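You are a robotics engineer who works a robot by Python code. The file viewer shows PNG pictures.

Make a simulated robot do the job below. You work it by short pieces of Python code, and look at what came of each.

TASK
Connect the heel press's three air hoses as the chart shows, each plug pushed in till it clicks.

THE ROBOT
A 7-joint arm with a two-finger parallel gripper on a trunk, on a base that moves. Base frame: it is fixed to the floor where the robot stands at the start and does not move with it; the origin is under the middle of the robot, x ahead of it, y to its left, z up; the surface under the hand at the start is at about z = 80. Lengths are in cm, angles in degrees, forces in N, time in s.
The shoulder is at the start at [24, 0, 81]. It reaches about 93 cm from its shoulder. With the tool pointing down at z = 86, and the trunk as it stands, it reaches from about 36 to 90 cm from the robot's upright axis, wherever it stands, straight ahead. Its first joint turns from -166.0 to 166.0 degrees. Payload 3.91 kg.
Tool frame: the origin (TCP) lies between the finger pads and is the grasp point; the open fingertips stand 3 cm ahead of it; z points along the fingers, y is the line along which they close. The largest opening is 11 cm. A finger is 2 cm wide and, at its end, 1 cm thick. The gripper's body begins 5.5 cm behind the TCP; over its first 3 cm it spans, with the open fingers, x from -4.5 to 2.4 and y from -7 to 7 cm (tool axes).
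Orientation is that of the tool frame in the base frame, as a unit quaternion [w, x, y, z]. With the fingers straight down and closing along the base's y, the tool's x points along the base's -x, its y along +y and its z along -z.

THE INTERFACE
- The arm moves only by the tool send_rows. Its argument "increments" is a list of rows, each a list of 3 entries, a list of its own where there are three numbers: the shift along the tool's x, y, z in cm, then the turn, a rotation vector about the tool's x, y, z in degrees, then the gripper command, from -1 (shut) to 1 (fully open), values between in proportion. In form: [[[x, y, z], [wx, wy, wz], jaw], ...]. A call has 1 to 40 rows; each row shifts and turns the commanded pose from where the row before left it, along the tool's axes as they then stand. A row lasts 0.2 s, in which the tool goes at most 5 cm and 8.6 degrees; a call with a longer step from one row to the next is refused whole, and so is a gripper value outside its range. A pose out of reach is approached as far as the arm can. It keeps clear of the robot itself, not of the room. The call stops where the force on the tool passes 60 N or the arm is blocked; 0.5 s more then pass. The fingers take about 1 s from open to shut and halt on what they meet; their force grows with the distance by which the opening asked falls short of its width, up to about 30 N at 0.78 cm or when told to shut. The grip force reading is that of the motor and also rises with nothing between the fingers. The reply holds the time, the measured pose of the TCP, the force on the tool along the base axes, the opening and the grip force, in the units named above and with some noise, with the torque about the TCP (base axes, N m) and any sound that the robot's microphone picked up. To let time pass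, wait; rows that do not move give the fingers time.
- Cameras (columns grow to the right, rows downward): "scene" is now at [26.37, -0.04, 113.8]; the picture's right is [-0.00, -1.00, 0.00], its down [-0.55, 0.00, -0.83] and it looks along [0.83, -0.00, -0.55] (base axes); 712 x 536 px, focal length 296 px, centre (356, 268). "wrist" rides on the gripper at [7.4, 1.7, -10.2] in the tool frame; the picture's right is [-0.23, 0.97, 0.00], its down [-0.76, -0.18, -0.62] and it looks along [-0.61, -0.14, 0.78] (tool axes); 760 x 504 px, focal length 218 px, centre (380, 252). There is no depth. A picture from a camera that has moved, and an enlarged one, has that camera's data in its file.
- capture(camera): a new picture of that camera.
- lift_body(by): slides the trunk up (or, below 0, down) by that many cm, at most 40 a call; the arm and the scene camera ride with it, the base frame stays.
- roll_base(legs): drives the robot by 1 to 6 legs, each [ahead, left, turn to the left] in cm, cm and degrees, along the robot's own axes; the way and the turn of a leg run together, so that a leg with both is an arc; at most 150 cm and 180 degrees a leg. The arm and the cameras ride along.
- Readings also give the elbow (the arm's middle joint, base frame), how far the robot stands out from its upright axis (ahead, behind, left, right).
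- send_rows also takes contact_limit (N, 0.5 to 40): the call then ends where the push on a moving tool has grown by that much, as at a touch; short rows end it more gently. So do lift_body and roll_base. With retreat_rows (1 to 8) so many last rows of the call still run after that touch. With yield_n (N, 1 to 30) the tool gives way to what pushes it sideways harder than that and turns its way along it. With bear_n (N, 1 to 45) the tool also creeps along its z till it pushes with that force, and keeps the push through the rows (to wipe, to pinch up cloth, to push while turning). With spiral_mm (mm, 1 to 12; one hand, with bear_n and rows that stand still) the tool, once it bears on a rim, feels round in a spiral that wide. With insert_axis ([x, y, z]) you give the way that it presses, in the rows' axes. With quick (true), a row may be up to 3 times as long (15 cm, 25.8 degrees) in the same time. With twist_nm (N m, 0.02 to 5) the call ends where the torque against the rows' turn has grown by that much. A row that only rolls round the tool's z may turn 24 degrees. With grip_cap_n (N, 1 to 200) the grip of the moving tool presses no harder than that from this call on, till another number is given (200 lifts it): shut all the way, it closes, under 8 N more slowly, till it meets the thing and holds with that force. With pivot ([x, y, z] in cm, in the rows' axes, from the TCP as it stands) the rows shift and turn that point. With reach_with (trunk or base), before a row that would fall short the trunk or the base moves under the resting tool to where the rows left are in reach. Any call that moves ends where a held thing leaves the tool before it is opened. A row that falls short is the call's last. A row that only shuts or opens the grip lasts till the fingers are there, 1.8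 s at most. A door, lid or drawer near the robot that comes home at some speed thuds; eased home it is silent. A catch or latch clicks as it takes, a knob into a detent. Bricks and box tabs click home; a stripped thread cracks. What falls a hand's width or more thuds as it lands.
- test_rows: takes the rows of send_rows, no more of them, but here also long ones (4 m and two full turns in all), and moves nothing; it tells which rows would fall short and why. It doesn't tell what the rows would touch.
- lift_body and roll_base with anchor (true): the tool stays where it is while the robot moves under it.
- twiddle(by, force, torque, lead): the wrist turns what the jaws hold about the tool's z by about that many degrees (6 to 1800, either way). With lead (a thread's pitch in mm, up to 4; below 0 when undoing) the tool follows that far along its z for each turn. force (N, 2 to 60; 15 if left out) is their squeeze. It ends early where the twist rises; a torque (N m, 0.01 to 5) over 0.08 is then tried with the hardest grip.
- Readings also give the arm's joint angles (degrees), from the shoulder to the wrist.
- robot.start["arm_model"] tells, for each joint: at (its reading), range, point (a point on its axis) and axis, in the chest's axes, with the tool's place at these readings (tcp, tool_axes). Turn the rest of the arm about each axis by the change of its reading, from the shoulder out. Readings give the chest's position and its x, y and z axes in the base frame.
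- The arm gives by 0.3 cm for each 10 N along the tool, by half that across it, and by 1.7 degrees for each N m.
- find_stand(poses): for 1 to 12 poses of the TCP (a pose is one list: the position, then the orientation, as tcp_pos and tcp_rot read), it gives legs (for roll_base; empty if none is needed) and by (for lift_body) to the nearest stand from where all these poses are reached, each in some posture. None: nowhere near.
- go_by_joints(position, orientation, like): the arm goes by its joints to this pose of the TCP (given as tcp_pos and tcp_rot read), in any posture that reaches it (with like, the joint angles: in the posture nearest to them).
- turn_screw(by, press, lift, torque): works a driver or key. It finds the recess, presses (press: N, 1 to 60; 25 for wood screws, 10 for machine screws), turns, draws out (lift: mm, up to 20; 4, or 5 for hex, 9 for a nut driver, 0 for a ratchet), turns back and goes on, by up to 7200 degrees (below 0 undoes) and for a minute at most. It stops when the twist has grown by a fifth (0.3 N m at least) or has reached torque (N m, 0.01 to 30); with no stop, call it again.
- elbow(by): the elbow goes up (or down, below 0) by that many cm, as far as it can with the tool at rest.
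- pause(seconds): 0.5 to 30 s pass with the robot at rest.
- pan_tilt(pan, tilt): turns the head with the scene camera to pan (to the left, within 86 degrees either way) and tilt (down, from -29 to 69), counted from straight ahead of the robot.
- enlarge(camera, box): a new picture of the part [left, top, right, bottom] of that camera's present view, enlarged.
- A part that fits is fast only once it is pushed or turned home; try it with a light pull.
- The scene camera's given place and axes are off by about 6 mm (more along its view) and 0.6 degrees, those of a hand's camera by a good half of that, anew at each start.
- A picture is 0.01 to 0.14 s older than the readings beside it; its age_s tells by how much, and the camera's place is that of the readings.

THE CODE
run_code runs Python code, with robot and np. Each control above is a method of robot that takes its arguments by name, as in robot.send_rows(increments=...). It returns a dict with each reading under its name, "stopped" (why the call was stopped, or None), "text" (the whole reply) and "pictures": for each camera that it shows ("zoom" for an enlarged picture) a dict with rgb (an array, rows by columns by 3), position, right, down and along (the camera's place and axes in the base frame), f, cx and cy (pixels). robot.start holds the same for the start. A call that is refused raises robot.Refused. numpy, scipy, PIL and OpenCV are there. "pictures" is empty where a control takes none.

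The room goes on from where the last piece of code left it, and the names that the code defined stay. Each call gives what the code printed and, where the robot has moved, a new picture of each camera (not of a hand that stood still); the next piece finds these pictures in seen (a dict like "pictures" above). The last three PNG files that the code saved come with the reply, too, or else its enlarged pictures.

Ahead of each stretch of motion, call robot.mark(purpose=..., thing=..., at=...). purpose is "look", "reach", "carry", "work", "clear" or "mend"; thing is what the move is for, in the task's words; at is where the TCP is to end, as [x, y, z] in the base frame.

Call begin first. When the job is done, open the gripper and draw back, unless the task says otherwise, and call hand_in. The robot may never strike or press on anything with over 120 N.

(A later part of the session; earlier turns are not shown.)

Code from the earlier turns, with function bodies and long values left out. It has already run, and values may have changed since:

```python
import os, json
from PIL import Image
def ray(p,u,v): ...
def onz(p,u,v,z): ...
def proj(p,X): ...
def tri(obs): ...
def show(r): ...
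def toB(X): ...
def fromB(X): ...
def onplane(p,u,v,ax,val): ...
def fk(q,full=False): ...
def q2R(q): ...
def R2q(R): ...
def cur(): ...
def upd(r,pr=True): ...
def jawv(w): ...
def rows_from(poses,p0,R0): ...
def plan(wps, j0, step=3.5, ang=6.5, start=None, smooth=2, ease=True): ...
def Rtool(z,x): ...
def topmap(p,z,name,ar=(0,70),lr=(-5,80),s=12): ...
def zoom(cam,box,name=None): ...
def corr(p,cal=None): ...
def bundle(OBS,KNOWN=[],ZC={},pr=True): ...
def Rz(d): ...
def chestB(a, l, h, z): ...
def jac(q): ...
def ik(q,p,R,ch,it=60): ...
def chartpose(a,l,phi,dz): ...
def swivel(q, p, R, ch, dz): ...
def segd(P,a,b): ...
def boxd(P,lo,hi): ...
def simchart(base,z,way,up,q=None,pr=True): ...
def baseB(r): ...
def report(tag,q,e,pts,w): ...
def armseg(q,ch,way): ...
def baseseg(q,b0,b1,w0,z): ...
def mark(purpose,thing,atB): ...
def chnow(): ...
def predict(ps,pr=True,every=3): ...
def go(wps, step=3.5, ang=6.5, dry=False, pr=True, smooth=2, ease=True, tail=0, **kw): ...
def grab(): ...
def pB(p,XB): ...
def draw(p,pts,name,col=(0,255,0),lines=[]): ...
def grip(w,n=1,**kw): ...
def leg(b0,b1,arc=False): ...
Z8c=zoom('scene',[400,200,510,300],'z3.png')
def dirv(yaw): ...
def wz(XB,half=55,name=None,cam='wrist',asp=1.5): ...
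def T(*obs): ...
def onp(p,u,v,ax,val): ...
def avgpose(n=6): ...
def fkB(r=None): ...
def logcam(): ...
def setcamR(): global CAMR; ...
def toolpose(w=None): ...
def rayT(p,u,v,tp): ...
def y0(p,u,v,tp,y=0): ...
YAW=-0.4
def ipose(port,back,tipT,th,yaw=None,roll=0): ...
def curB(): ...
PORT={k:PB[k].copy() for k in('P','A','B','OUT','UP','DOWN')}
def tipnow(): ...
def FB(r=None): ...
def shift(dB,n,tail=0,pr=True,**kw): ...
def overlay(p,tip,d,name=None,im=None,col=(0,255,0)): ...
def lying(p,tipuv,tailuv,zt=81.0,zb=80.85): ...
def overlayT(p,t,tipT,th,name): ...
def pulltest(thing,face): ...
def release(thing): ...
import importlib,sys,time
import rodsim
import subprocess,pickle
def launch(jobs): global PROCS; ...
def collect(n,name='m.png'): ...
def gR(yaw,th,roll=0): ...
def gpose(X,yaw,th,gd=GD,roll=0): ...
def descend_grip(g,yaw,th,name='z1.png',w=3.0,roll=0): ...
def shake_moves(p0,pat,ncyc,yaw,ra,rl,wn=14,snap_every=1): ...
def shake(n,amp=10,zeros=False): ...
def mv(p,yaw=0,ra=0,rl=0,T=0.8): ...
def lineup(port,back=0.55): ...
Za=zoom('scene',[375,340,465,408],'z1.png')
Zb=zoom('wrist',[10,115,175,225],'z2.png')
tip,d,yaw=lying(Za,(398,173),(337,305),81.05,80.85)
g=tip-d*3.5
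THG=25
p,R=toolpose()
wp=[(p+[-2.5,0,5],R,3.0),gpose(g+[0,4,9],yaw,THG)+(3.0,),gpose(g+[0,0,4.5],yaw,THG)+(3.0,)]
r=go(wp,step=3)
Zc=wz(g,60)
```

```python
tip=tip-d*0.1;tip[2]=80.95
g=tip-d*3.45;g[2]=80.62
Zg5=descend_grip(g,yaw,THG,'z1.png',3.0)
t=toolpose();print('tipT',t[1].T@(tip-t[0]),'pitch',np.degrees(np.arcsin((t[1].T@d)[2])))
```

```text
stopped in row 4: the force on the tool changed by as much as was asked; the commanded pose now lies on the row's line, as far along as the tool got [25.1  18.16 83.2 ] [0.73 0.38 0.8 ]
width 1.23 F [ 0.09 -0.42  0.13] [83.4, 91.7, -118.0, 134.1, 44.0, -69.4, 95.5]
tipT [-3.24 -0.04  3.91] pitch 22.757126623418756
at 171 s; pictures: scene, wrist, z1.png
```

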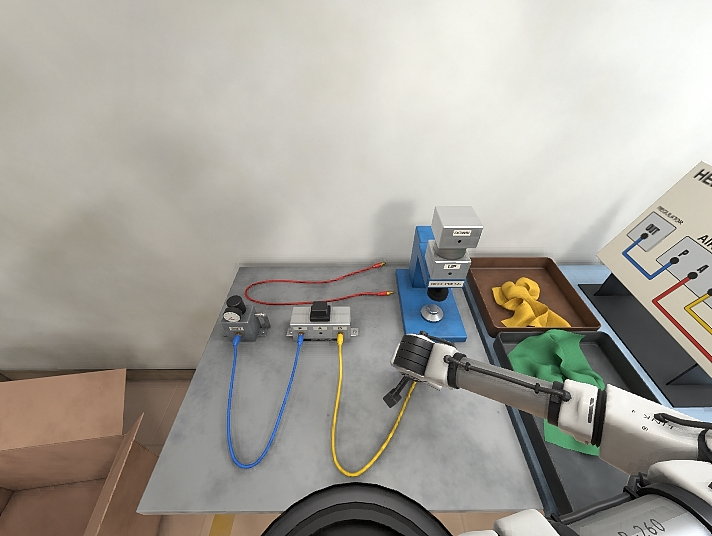

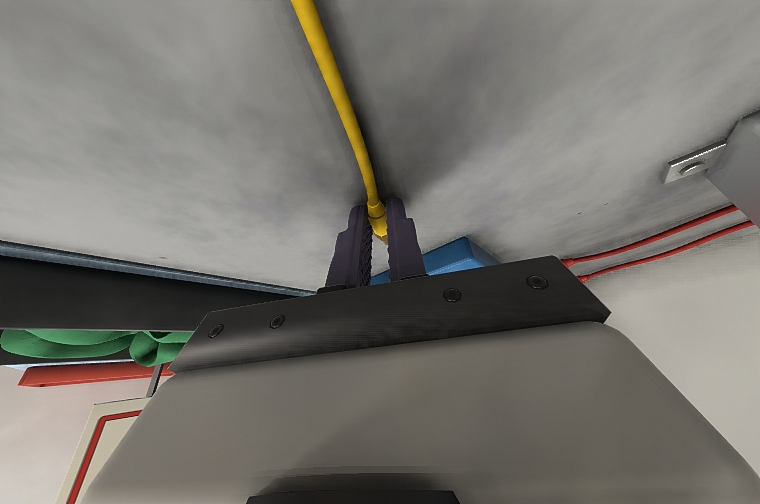

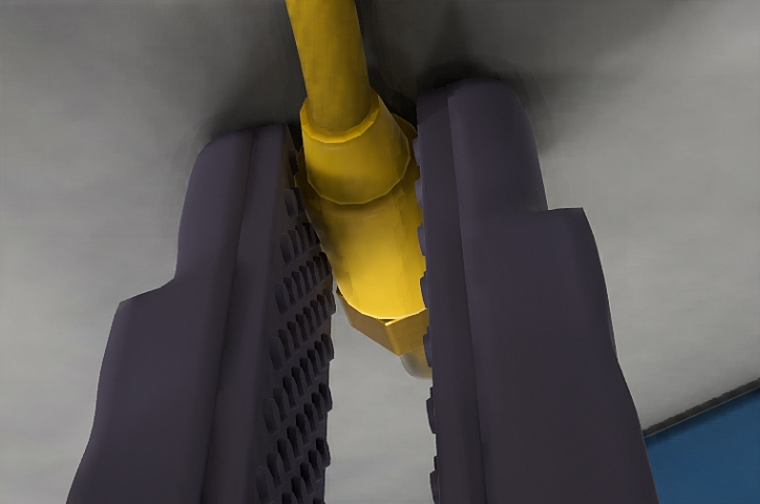

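```python
tipT=np.array([-3.2,0,3.95]);th=23
PORT['UP']=np.array([38.17,11.97,102.05]);PORT['DOWN']=np.array([38.17,12.0,111.05])
wp=[gpose(g+[0,-0.5,6],yaw+5,25),ipose(PORT['UP']+[0,1,-2.5],8,tipT,th),ipose(PORT['UP']+[0,0.5,0],4.5,tipT,th),ipose(PORT['UP']+[0,0.5,0],2.0,tipT,th)]
mark('carry','yellow air hose, plug to press UP',wp[-1][0])
r=go(wp,step=2.5);print(tipnow())
Zg=zoom('wrist',[320,185,440,265],'z1.png')
Zh=zoom('wrist',[260,170,500,330]);draw(Zh,[PORT['UP'],PORT['DOWN']],'z2.png',(255,0,0))
Zi=wz(PORT['UP']+[-4,0,3],45,'z3.png',cam='scene')
```

```text
stopped None
clock: 174.3
tcp_pos: [83.36, -14.58, 104.41]
tcp_rot: [0.185, 0.35, 0.915, -0.071]
ft_force: [0.6, 0.3, -0.3]
wrist_torque: [-0.02, 0.0, -0.01]
grip_width: 1.24
grasp_force: 30.1
joint angles: [92.4, 105.8, -87.9, 121.0, 92.7, -64.0, 31.9]
elbow: [43.22, 2.38, 126.52]
joints allow a turn about the tool's z of: [140.0, -200.0]
trunk travel left (down, up): [-67.8, 0.5]
robot x, y, heading: [46.65, 45.83, -41.3]
stands out: [69.4, 34.0, 34.0, 42.1]
chest position: [57.26, 36.53, 116.36]
chest axes: [[0.7496, -0.6619, -0.0002], [0.6619, 0.7496, -0.0001], [0.0002, 0.0, 1.0]]
head pan, tilt: [0.0, 41.9]
tcpB [ 31.77  12.44 104.41] elbowB [ -9.55  -1.38 126.52]
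[ 35.92  12.41 102.03]
at 175 s; pictures: scene, wrist, z1.png, z2.png, z3.png
```

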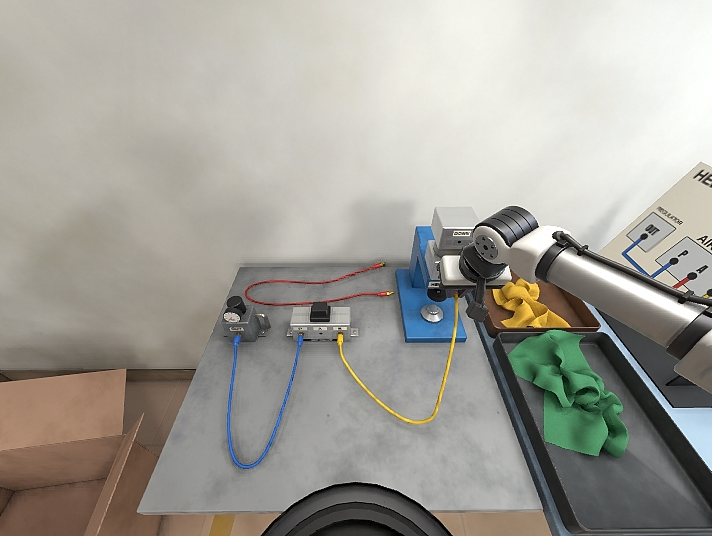

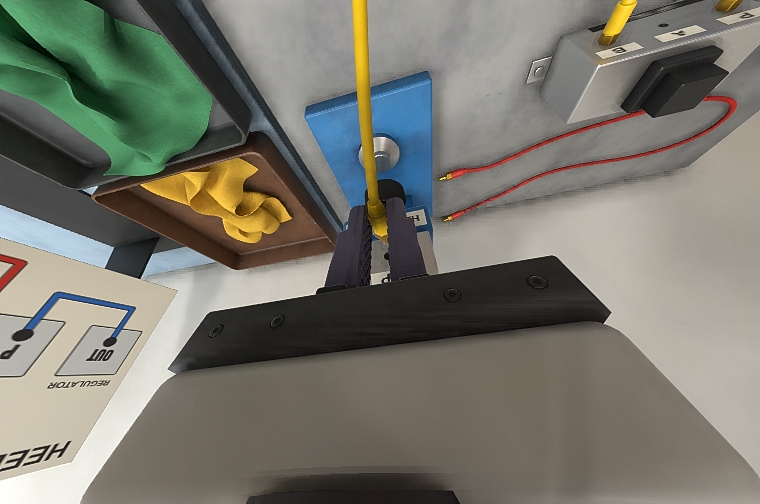

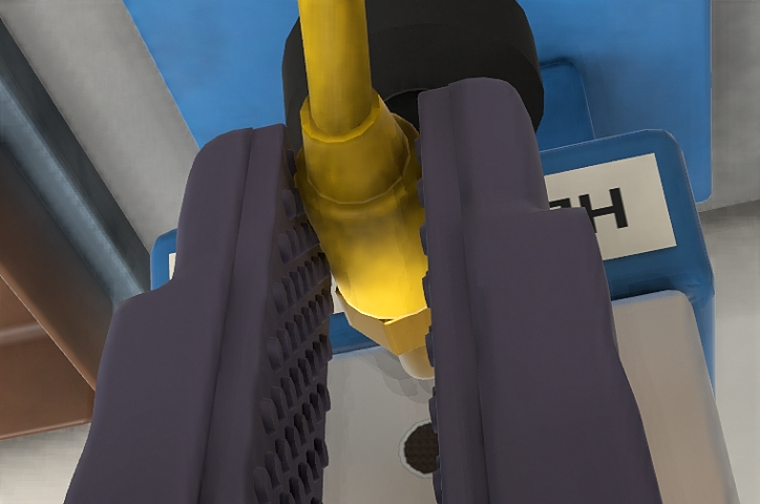

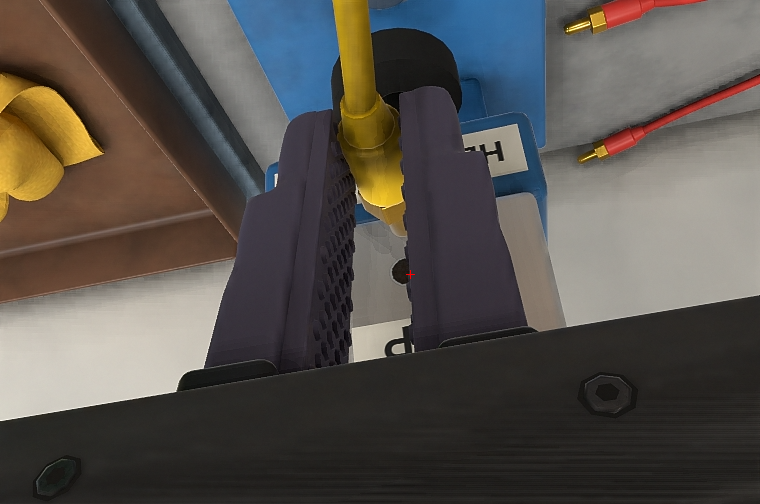

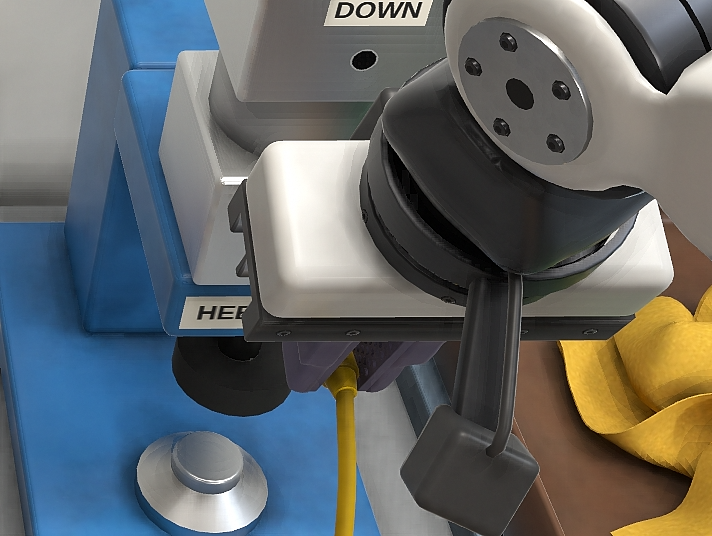

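```python
h=onp(Zg,429,448,0,38.17);print(h,T((Zg,429,448),(Z8c,328,397)),'DOWN',onp(Zi,365,59,0,38.17))
PORT['UP']=h+[0,0.08,0.06]
mark('work','yellow air hose, plug into press UP',ipose(PORT['UP'],-1.45,tipT,th)[0])
lineup(PORT['UP'],0.6);print(tipnow())
r=shift(dirv(YAW)*1.65,7,contact_limit=7);print(r['stopped'])
Zg=zoom('wrist',[320,185,440,265],'z2.png')
```

```text
[ 38.17  11.83 101.92] (array([ 38.55,  11.8 , 101.71]), [0.02, 0.02]) DOWN [ 38.17  11.94 111.04]
[ 37.8   12.06 102.05]
clock: 178.2
ft_force: [-2.3, 1.6, 1.7]
wrist_torque: [-0.02, -0.01, -0.04]
grip_width: 1.24
grasp_force: 30.4
stopped in row 5: the force on the tool changed by as much as was asked; the commanded pose now lies on the row's line, as far along as the tool got
F [-2.78 -0.32  1.7 ] tip [ 38.27  12.14 101.95]
stopped in row 5: the force on the tool changed by as much as was asked; the commanded pose now lies on the row's line, as far along as the tool got
at 178 s; pictures: scene, wrist, z2.png
```

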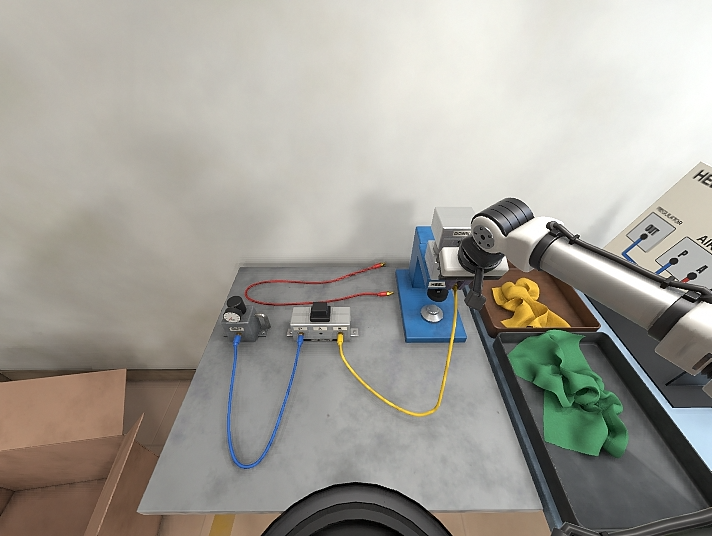

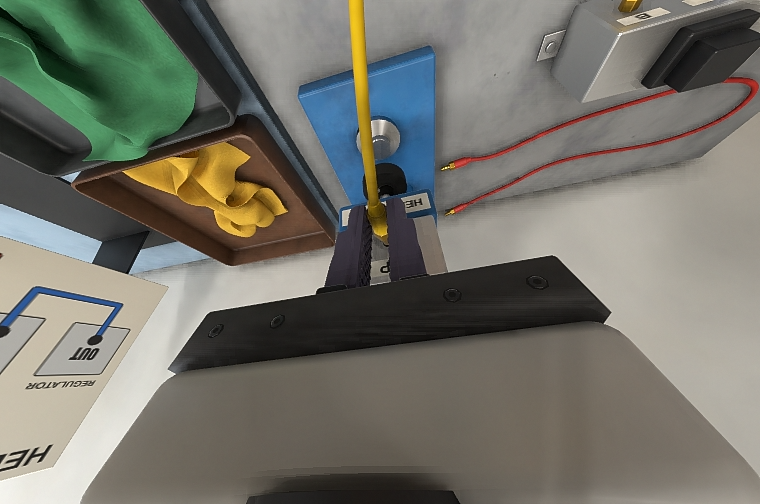

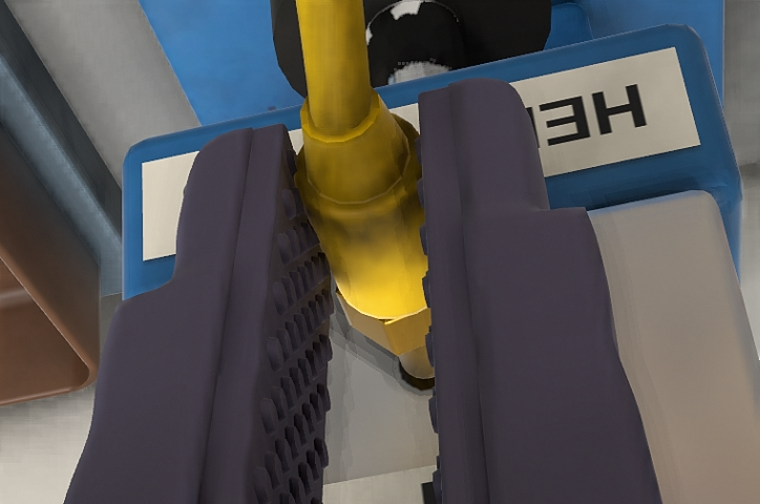

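```python
r=shift([0.0,-0.1,0.16],1,pr=False)
r=shift(dirv(YAW)*0.95,5,contact_limit=9);print(r['stopped'])
Zg=zoom('wrist',[320,185,440,265],'z2.png')
```

```text
clock: 180.0
ft_force: [-2.5, 8.0, 0.6]
wrist_torque: [0.18, -0.01, 0.21]
grip_width: 1.24
grasp_force: 30.2
F [-7.17  4.35  0.6 ] tip [ 38.89  11.93 102.16]
None
at 180 s; pictures: scene, wrist, z2.png
```

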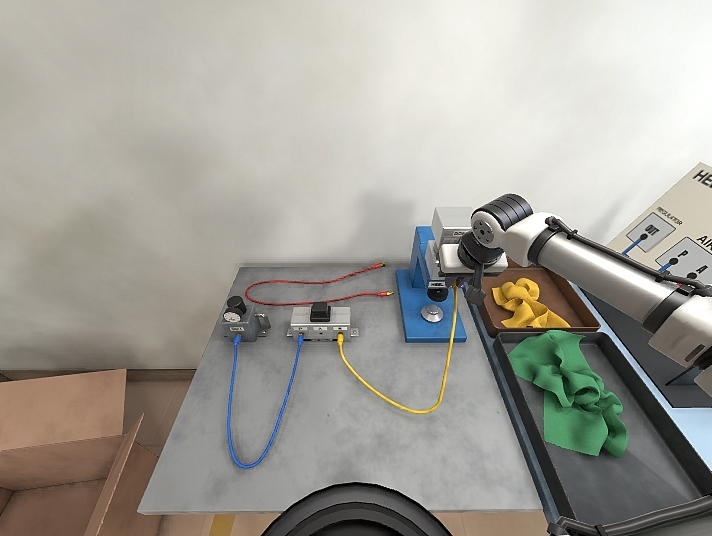

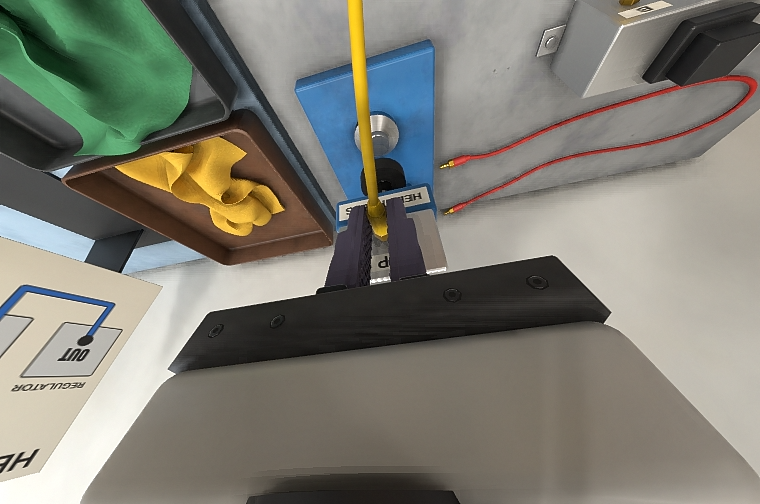

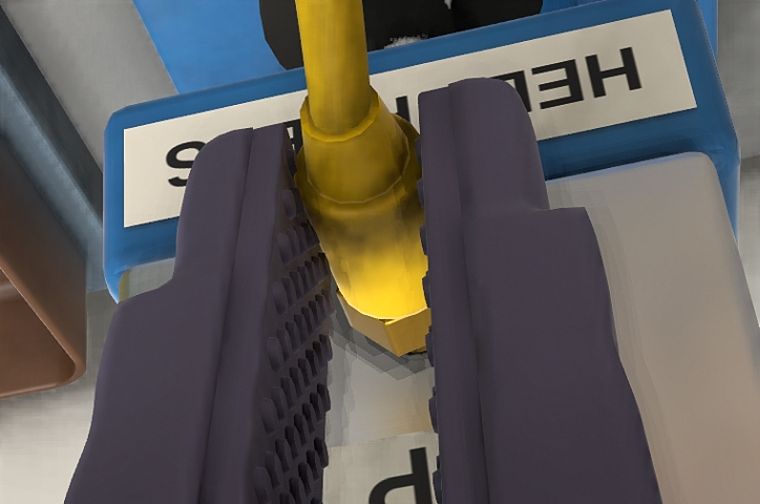

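```python
r=shift(dirv(YAW)*1.6+[0,0.1,0],8,tail=1,contact_limit=25);print(r['stopped'],r.get('heard'))
Zg=zoom('wrist',[320,185,440,265],'z1.png')
if r.get('heard'):
    ok=pulltest('yellow air hose, plug in UP',38.17)
    if ok: release('yellow air hose, plug in UP')
Zg=zoom('wrist',[320,185,440,265],'z2.png')
```

```text
clock: 182.1
ft_force: [-18.8, 24.1, 1.2]
wrist_torque: [0.52, 0.37, 0.13]
grip_width: 1.25
grasp_force: 29.8
heard: snap
F [-30.04   5.65   1.2 ] tip [ 39.75  11.94 102.06]
None snap
clock: 183.9
ft_force: [10.8, -5.9, 0.2]
mean force: [10.88, -5.97, -2.0]
wrist_torque: [-0.14, -0.21, 0.1]
grip_width: 1.24
grasp_force: 30.3
F [12.11  2.72 -2.  ] tip [ 39.69  11.86 102.11]
None
holds True
2.96 [-0.32 -0.55  0.2 ] None
at 185 s; pictures: scene, wrist, z1.png, z2.png
```

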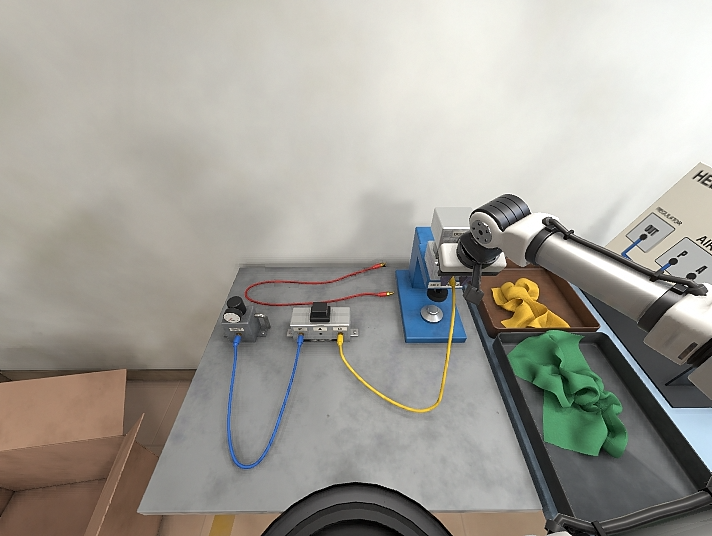

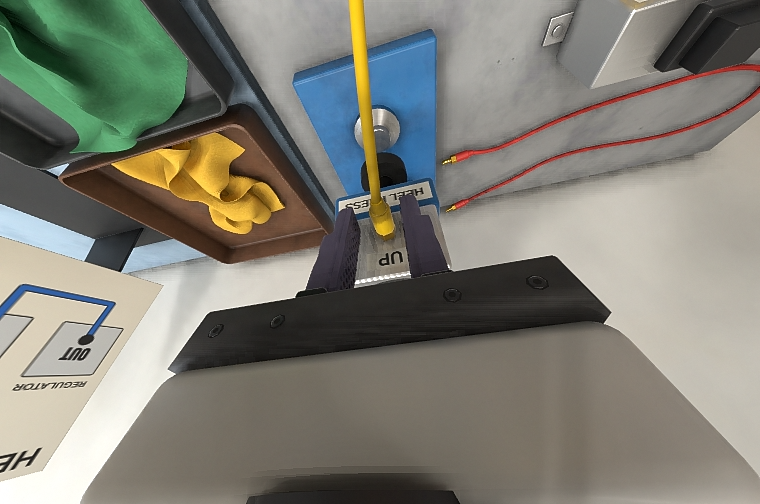

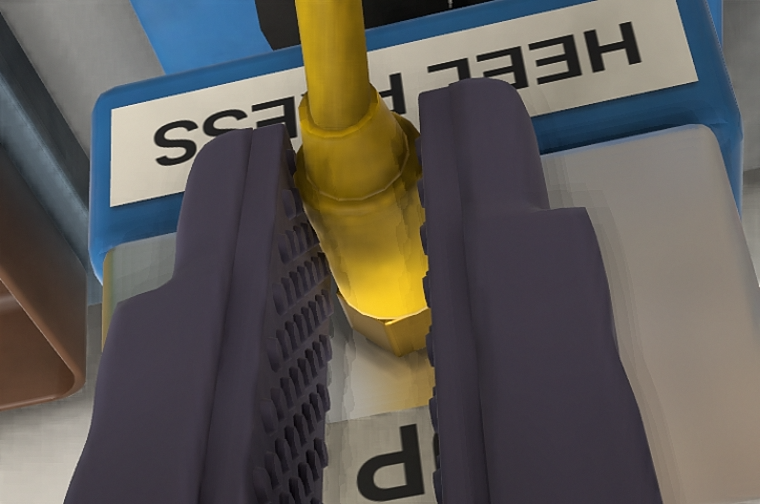

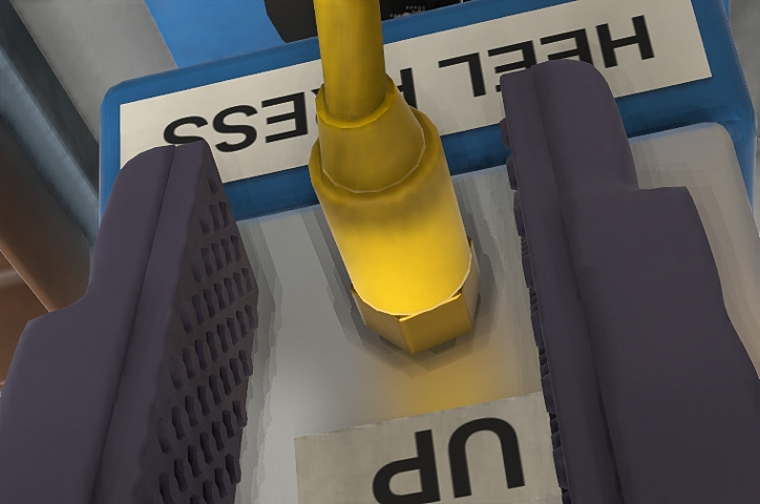

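```python
Zr=zoom('scene',[230,245,420,345]);Zr2=zoom('scene',[350,250,420,303],'z1.png');Zw=zoom('wrist',[420,125,540,225],'z2.png')
red_px=[(613,260),(553,265),(520,262),(480,267),(430,281),(370,293),(300,298),(200,302),(120,297),(75,282),(59,262),(68,238),(100,223),(160,215),(240,218),(320,222),(380,216),(430,198),(480,182),(535,164),(584,150)]
REDNOW=[onp(Zr,u,v,2,80.4 if 1<i<19 else 80.9)-[0,0,80.1] for i,(u,v) in enumerate(red_px)]
print(np.round(REDNOW,1).tolist())
```

```text
[[52.4, 21.2, 0.8], [51.9, 26.2, 0.8], [52.8, 28.8, 0.3], [52.2, 32.1, 0.3], [50.8, 36.2, 0.3], [49.5, 41.0, 0.3], [49.1, 46.5, 0.3], [48.7, 54.4, 0.3], [49.3, 60.9, 0.3], [51.0, 64.9, 0.3], [53.2, 66.8, 0.3], [55.9, 66.8, 0.3], [57.7, 64.5, 0.3], [58.6, 59.6, 0.3], [58.2, 52.6, 0.3], [57.6, 45.7, 0.3], [58.3, 40.6, 0.3], [60.5, 36.4, 0.3], [62.5, 32.0, 0.3], [64.3, 27.0, 0.8], [66.1, 22.4, 0.8]]
at 185 s; pictures: z1.png, z2.png
```

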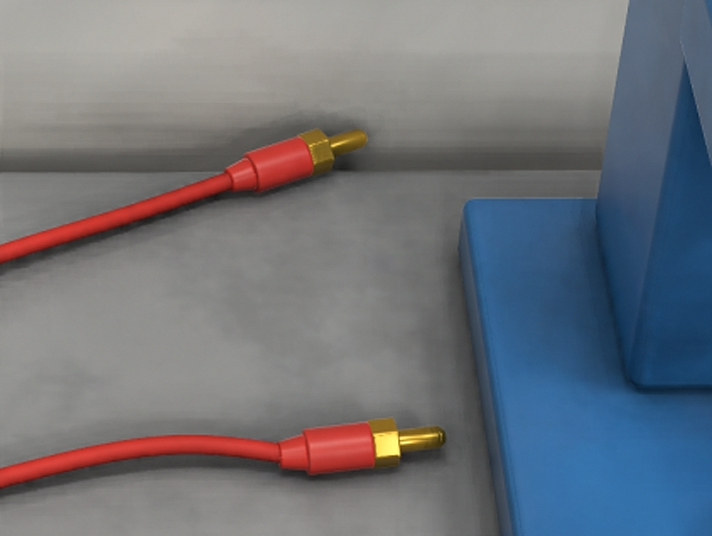

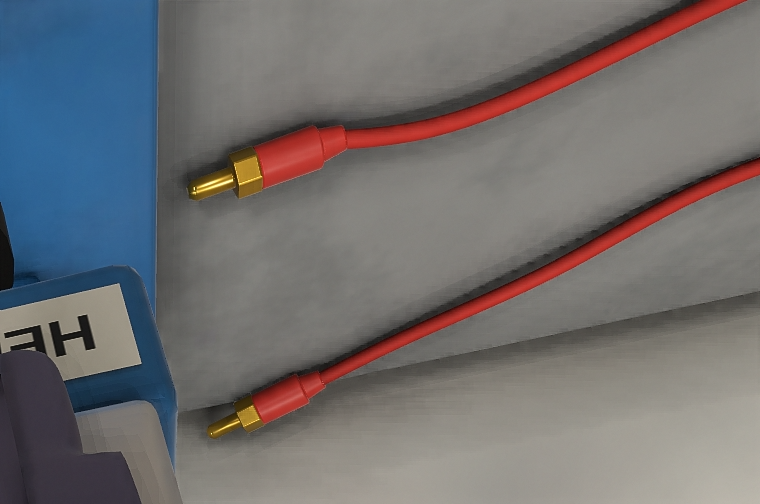

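```python
scen='''
import sys,pickle,numpy as np,rodsim
from rodsim import *
from runner import Ra,Rl
def place(rod,tip,yaw_to):
    d=rod[0]-rod[3];R=Rz(yaw_to-np.degrees(np.arctan2(d[1],d[0])));r=(rod-rod[0])@R.T;r[:,:2]+=tip[:2];r[:,2]=rod[:,2];return r
def gripend(s,name,rod,last):
    o=s.off;nodes=o[rod+1]-1-np.arange(4) if last else o[rod]+np.arange(4)
    d=s.x[nodes[0]]-s.x[nodes[3]];d/=np.linalg.norm(d);y=np.cross([0,0,1.],d);y/=np.linalg.norm(y)
    s.grip(name,np.sort(nodes),s.x[nodes[0]],np.stack([d,y,np.cross(d,y)],1))
def mvs(s,name,moves,sn,tag):
    for m in moves:
        p,yaw,pitch,roll,T=m[:5];f=s.move(name,p,Rz(yaw)@Rl(-pitch)@Ra(roll),T)
        if len(m)==5: sn.append(('%s F%.1f'%(tag,f),s.rods()))
def setup(rednow):
    flat=lambda P:[(a,l,.8 if i in(0,1,len(P)-2,len(P)-1) else .3) for i,(a,l,z) in enumerate(P)]
    red=mk(flat(RED));b=place(mk(flat(BLU)),np.array([33,47,0]),0);y=place(mk(flat(YEL)),np.array([33,37,0]),0)
    s=Sim([y,red,b],EI=20,mu=.7,muh=1.0,pw=.08)
    L=np.linalg.norm(np.diff(mk(rednow),axis=0),axis=1)[3:-3].sum();now=mk(rednow,L/(len(red)-7));print(L,len(now),len(red),s.l[s.rid==1][3:-3].sum())
    s.x[s.off[1]:s.off[2]]=now;s.R[s.rid==1]=frames(now)[0];s.l[s.rid==1]=frames(now)[1]
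    s.run(.1);sn=[];B=rodsim.BOX.copy()
    for n,r,l in(('y1',0,0),('y2',0,1),('b1',2,0),('b2',2,1),('r1',1,0)): gripend(s,n,r,l)
    mvs(s,'b2',[((33,63,4),0,0,0,.5,0),((35,63,4),0,0,0,.1,0)],sn,'');mvs(s,'b1',[((35,47,4),0,0,0,.2,0)],sn,'')
    mvs(s,'y1',[((35,37,4),0,0,0,.2,0)],sn,'');mvs(s,'y2',[((28,16,6),0,0,0,.5,0),((30,12,22),0,0,0,.5,0),((36.5,12,22),0,0,0,.5)],sn,'setup')
    pickle.dump(s,open('state_base.pk','wb'));return sn
def play(name,state,script):
    s=pickle.load(open('state_%s.pk'%state,'rb'));sn=[]
    for hand,rod,last,moves in script:
        if hand not in s.fix: gripend(s,hand,rod,last)
        mvs(s,hand,moves,sn,name)
    pickle.dump(s,open('state_%s.pk'%name,'wb'));return sn
def chart(name,state,path):
    s=pickle.load(open('state_%s.pk'%state,'rb'));sn=[];B0=rodsim.BOX.copy()
    CH=np.array([[-7.4,-19,-1,7.4,19,.4],[-4,-14.8,0,5.5,-13.4,14],[-4,13.4,0,5.5,14.8,14],[-3,-14.8,14,3,-13.4,26],[-3,13.4,14,3,14.8,26]]+[[-6.5+.31*z-1,-21.3,10.6+z,-6.5+.31*z+1,21.3,10.6+z+4] for z in range(0,28,4)])
    p0=np.array(path[0][0],float)
    for p1,T in path[1:]:
        n=int(T/s.dt)
        for i in range(n):
            p=p0+(np.array(p1)-p0)*(i+1)/n;rodsim.BOX=np.r_[CH+np.r_[p,p],B0]
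            if i==0: s.n=s.n//40*40+40
            s.step()
        p0=np.array(p1,float);sn.append(('%s %s'%(name,p0),s.rods()))
    rodsim.BOX=B0;return sn
if __name__=='__main__':
    jobs=pickle.load(open(sys.argv[1],'rb'));out=[]
    for j in jobs:
        try: out.append(globals()[j[0]](*j[1:]))
        except Exception as e: print(j[1],repr(e));out.append([])
    pickle.dump(out,open(sys.argv[1]+'.out','wb'))
'''
open('scen.py','w').write(scen)
def runjobs(jobs):
    PR=[]
    for k in range(2):
        pickle.dump(jobs[k::2],open('job%d.pk'%k,'wb'))
        PR.append(subprocess.Popen([sys.executable,'scen.py','job%d.pk'%k],env=dict(os.environ,OMP_NUM_THREADS='1',OPENBLAS_NUM_THREADS='1'),stdout=subprocess.PIPE,stderr=subprocess.STDOUT,text=True))
    for p in PR: print(p.communicate()[0][-600:],end='')
    o=[pickle.load(open('job%d.pk.out'%k,'rb')) for k in range(2)];res=[o[i%2][i//2] for i in range(len(jobs))]
    for k in range(0,len(jobs),2):
        sn=sum(res[k:k+2],[])
        if sn: rodsim.picture(sn,'m%d.png'%(k//2),[(220,180,0),(210,30,30),(30,80,220)])
    return res
res=runjobs([('setup',[tuple(x) for x in REDNOW])])
lift=[((52,23,12),-84,0,0,.7,0),((48,28,32),-70,10,0,1.2),((36,32,48),-40,15,0,1.3)]
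toA=lift+[((22,38,52),0,15,0,1.3),((24,40,28),0,0,0,1.4),((28,42,7),0,0,0,1.3,0),((35,42,4),0,0,0,1.0)]
toD=lift+[((22,32,52),0,15,0,1.3),((24,20,38),0,0,0,1.4),((30,12,31),0,0,0,1.0,0),((36.5,12,31),0,0,0,1.0)]
res=runjobs([('play','A1','base',[('r1',1,0,toA)]),('play','D1','base',[('r1',1,0,toD)])])
```

```text
87.54446889149024 57 57 85.7219949864577
at 185 s; pictures: m0.png
```

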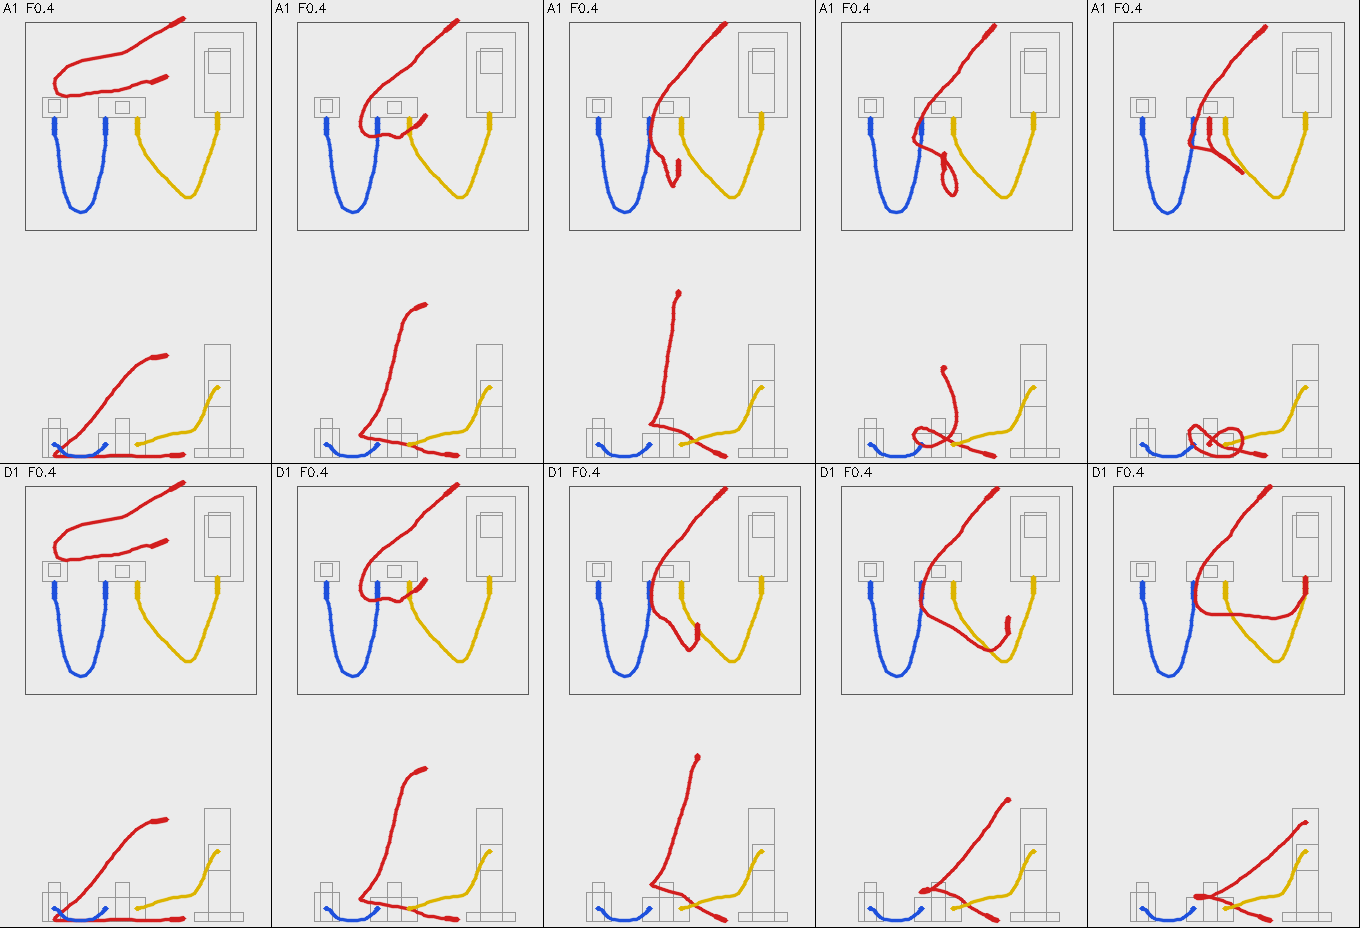

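```python
lift=[((52,23,12),-84,0,0,.7,0),((47,27,34),-65,10,0,1.2,0)]
e1=lift+[((32,28,48),-30,15,0,1.3),((16,20,48),5,15,0,1.3),((8,10,42),15,10,0,1.0),((22,12,33),0,0,0,1.2),((36.5,12,31),0,0,0,1.2)]
e2=lift+[((34,42,48),-40,15,0,1.3),((16,58,44),0,15,0,1.5),((14,35,38),10,10,0,1.5),((22,14,33),0,0,0,1.5),((36.5,12,31),0,0,0,1.2)]
e3=lift+[((36,30,55),-30,25,0,1.3),((24,26,68),5,35,0,1.3),((18,16,55),10,25,0,1.0),((24,12,35),0,0,0,1.2),((36.5,12,31),0,0,0,1.2)]
e4=lift+[((32,28,46),-30,15,0,1.3),((16,8,44),15,15,0,1.3),((12,-8,38),35,10,0,1.0),((24,9,33),5,0,0,1.2),((36.5,12,31),0,0,0,1.2)]
res=runjobs([('play','D%d'%(i+1),'base',[('r1',1,0,e)]) for i,e in enumerate([e1,e2,e3,e4])])
for r_ in res: print(r_[-1][1][1][[-1,-4]].round(1).tolist())
```

```text
[[46.8, 26.3, 0.6], [42.0, 25.2, 1.1]]
[[58.5, 39.5, 0.3], [54.3, 41.4, 2.1]]
[[50.7, 26.1, 0.6], [46.1, 24.3, 1.2]]
[[46.8, 23.1, 0.6], [42.1, 21.8, 1.0]]
at 185 s; pictures: m0.png, m1.png
```

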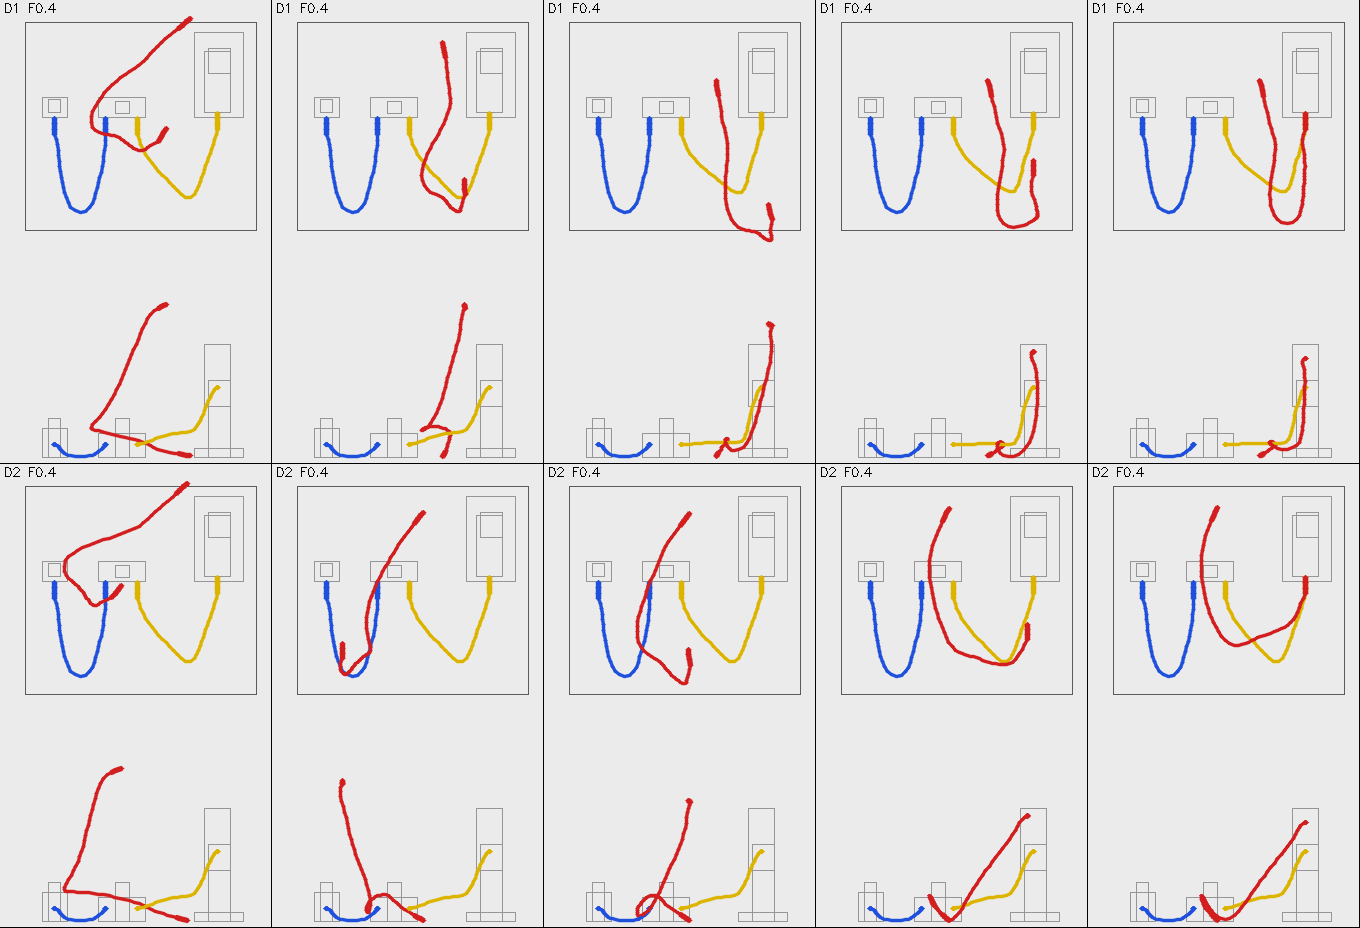

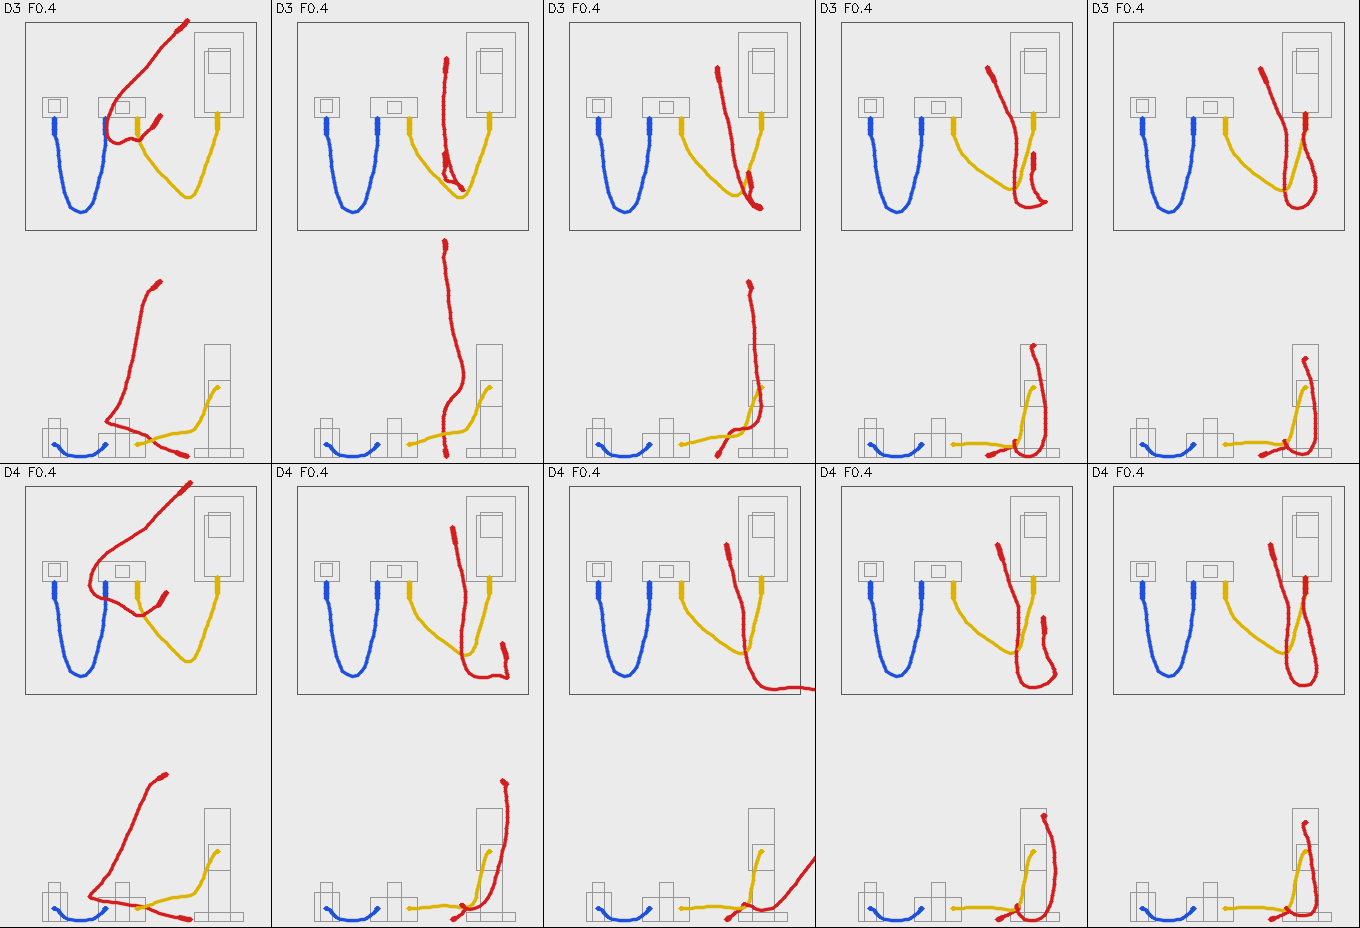

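```python
toA=[((46,27,10),8,0,0,.8),((34,34,16),0,0,0,1.0),((27,42,9),0,0,0,1.0),((30,42,4),0,0,0,.6),((35.3,42,4),0,0,0,1.5)]
res=runjobs([('play','F1','D1',[('r2',1,1,toA)]),('play','F2','D2',[('r2',1,1,[((58,38,14),-20,0,0,.8),((42,38,20),-5,0,0,1.0)]+toA[2:])])])
Image.open('m0.png').save('f.png')
path=[((-14,31,.1),0),((-6,31,.1),.8),((0,31,.1),.7),((5,31,.1),.6),((10,31,.1),.6),((10,31,0),1.0)]
res=runjobs([('chart','c1','F1',path),('chart','c2','F2',path)])
```

```text
at 185 s; pictures: f.png, m0.png
```

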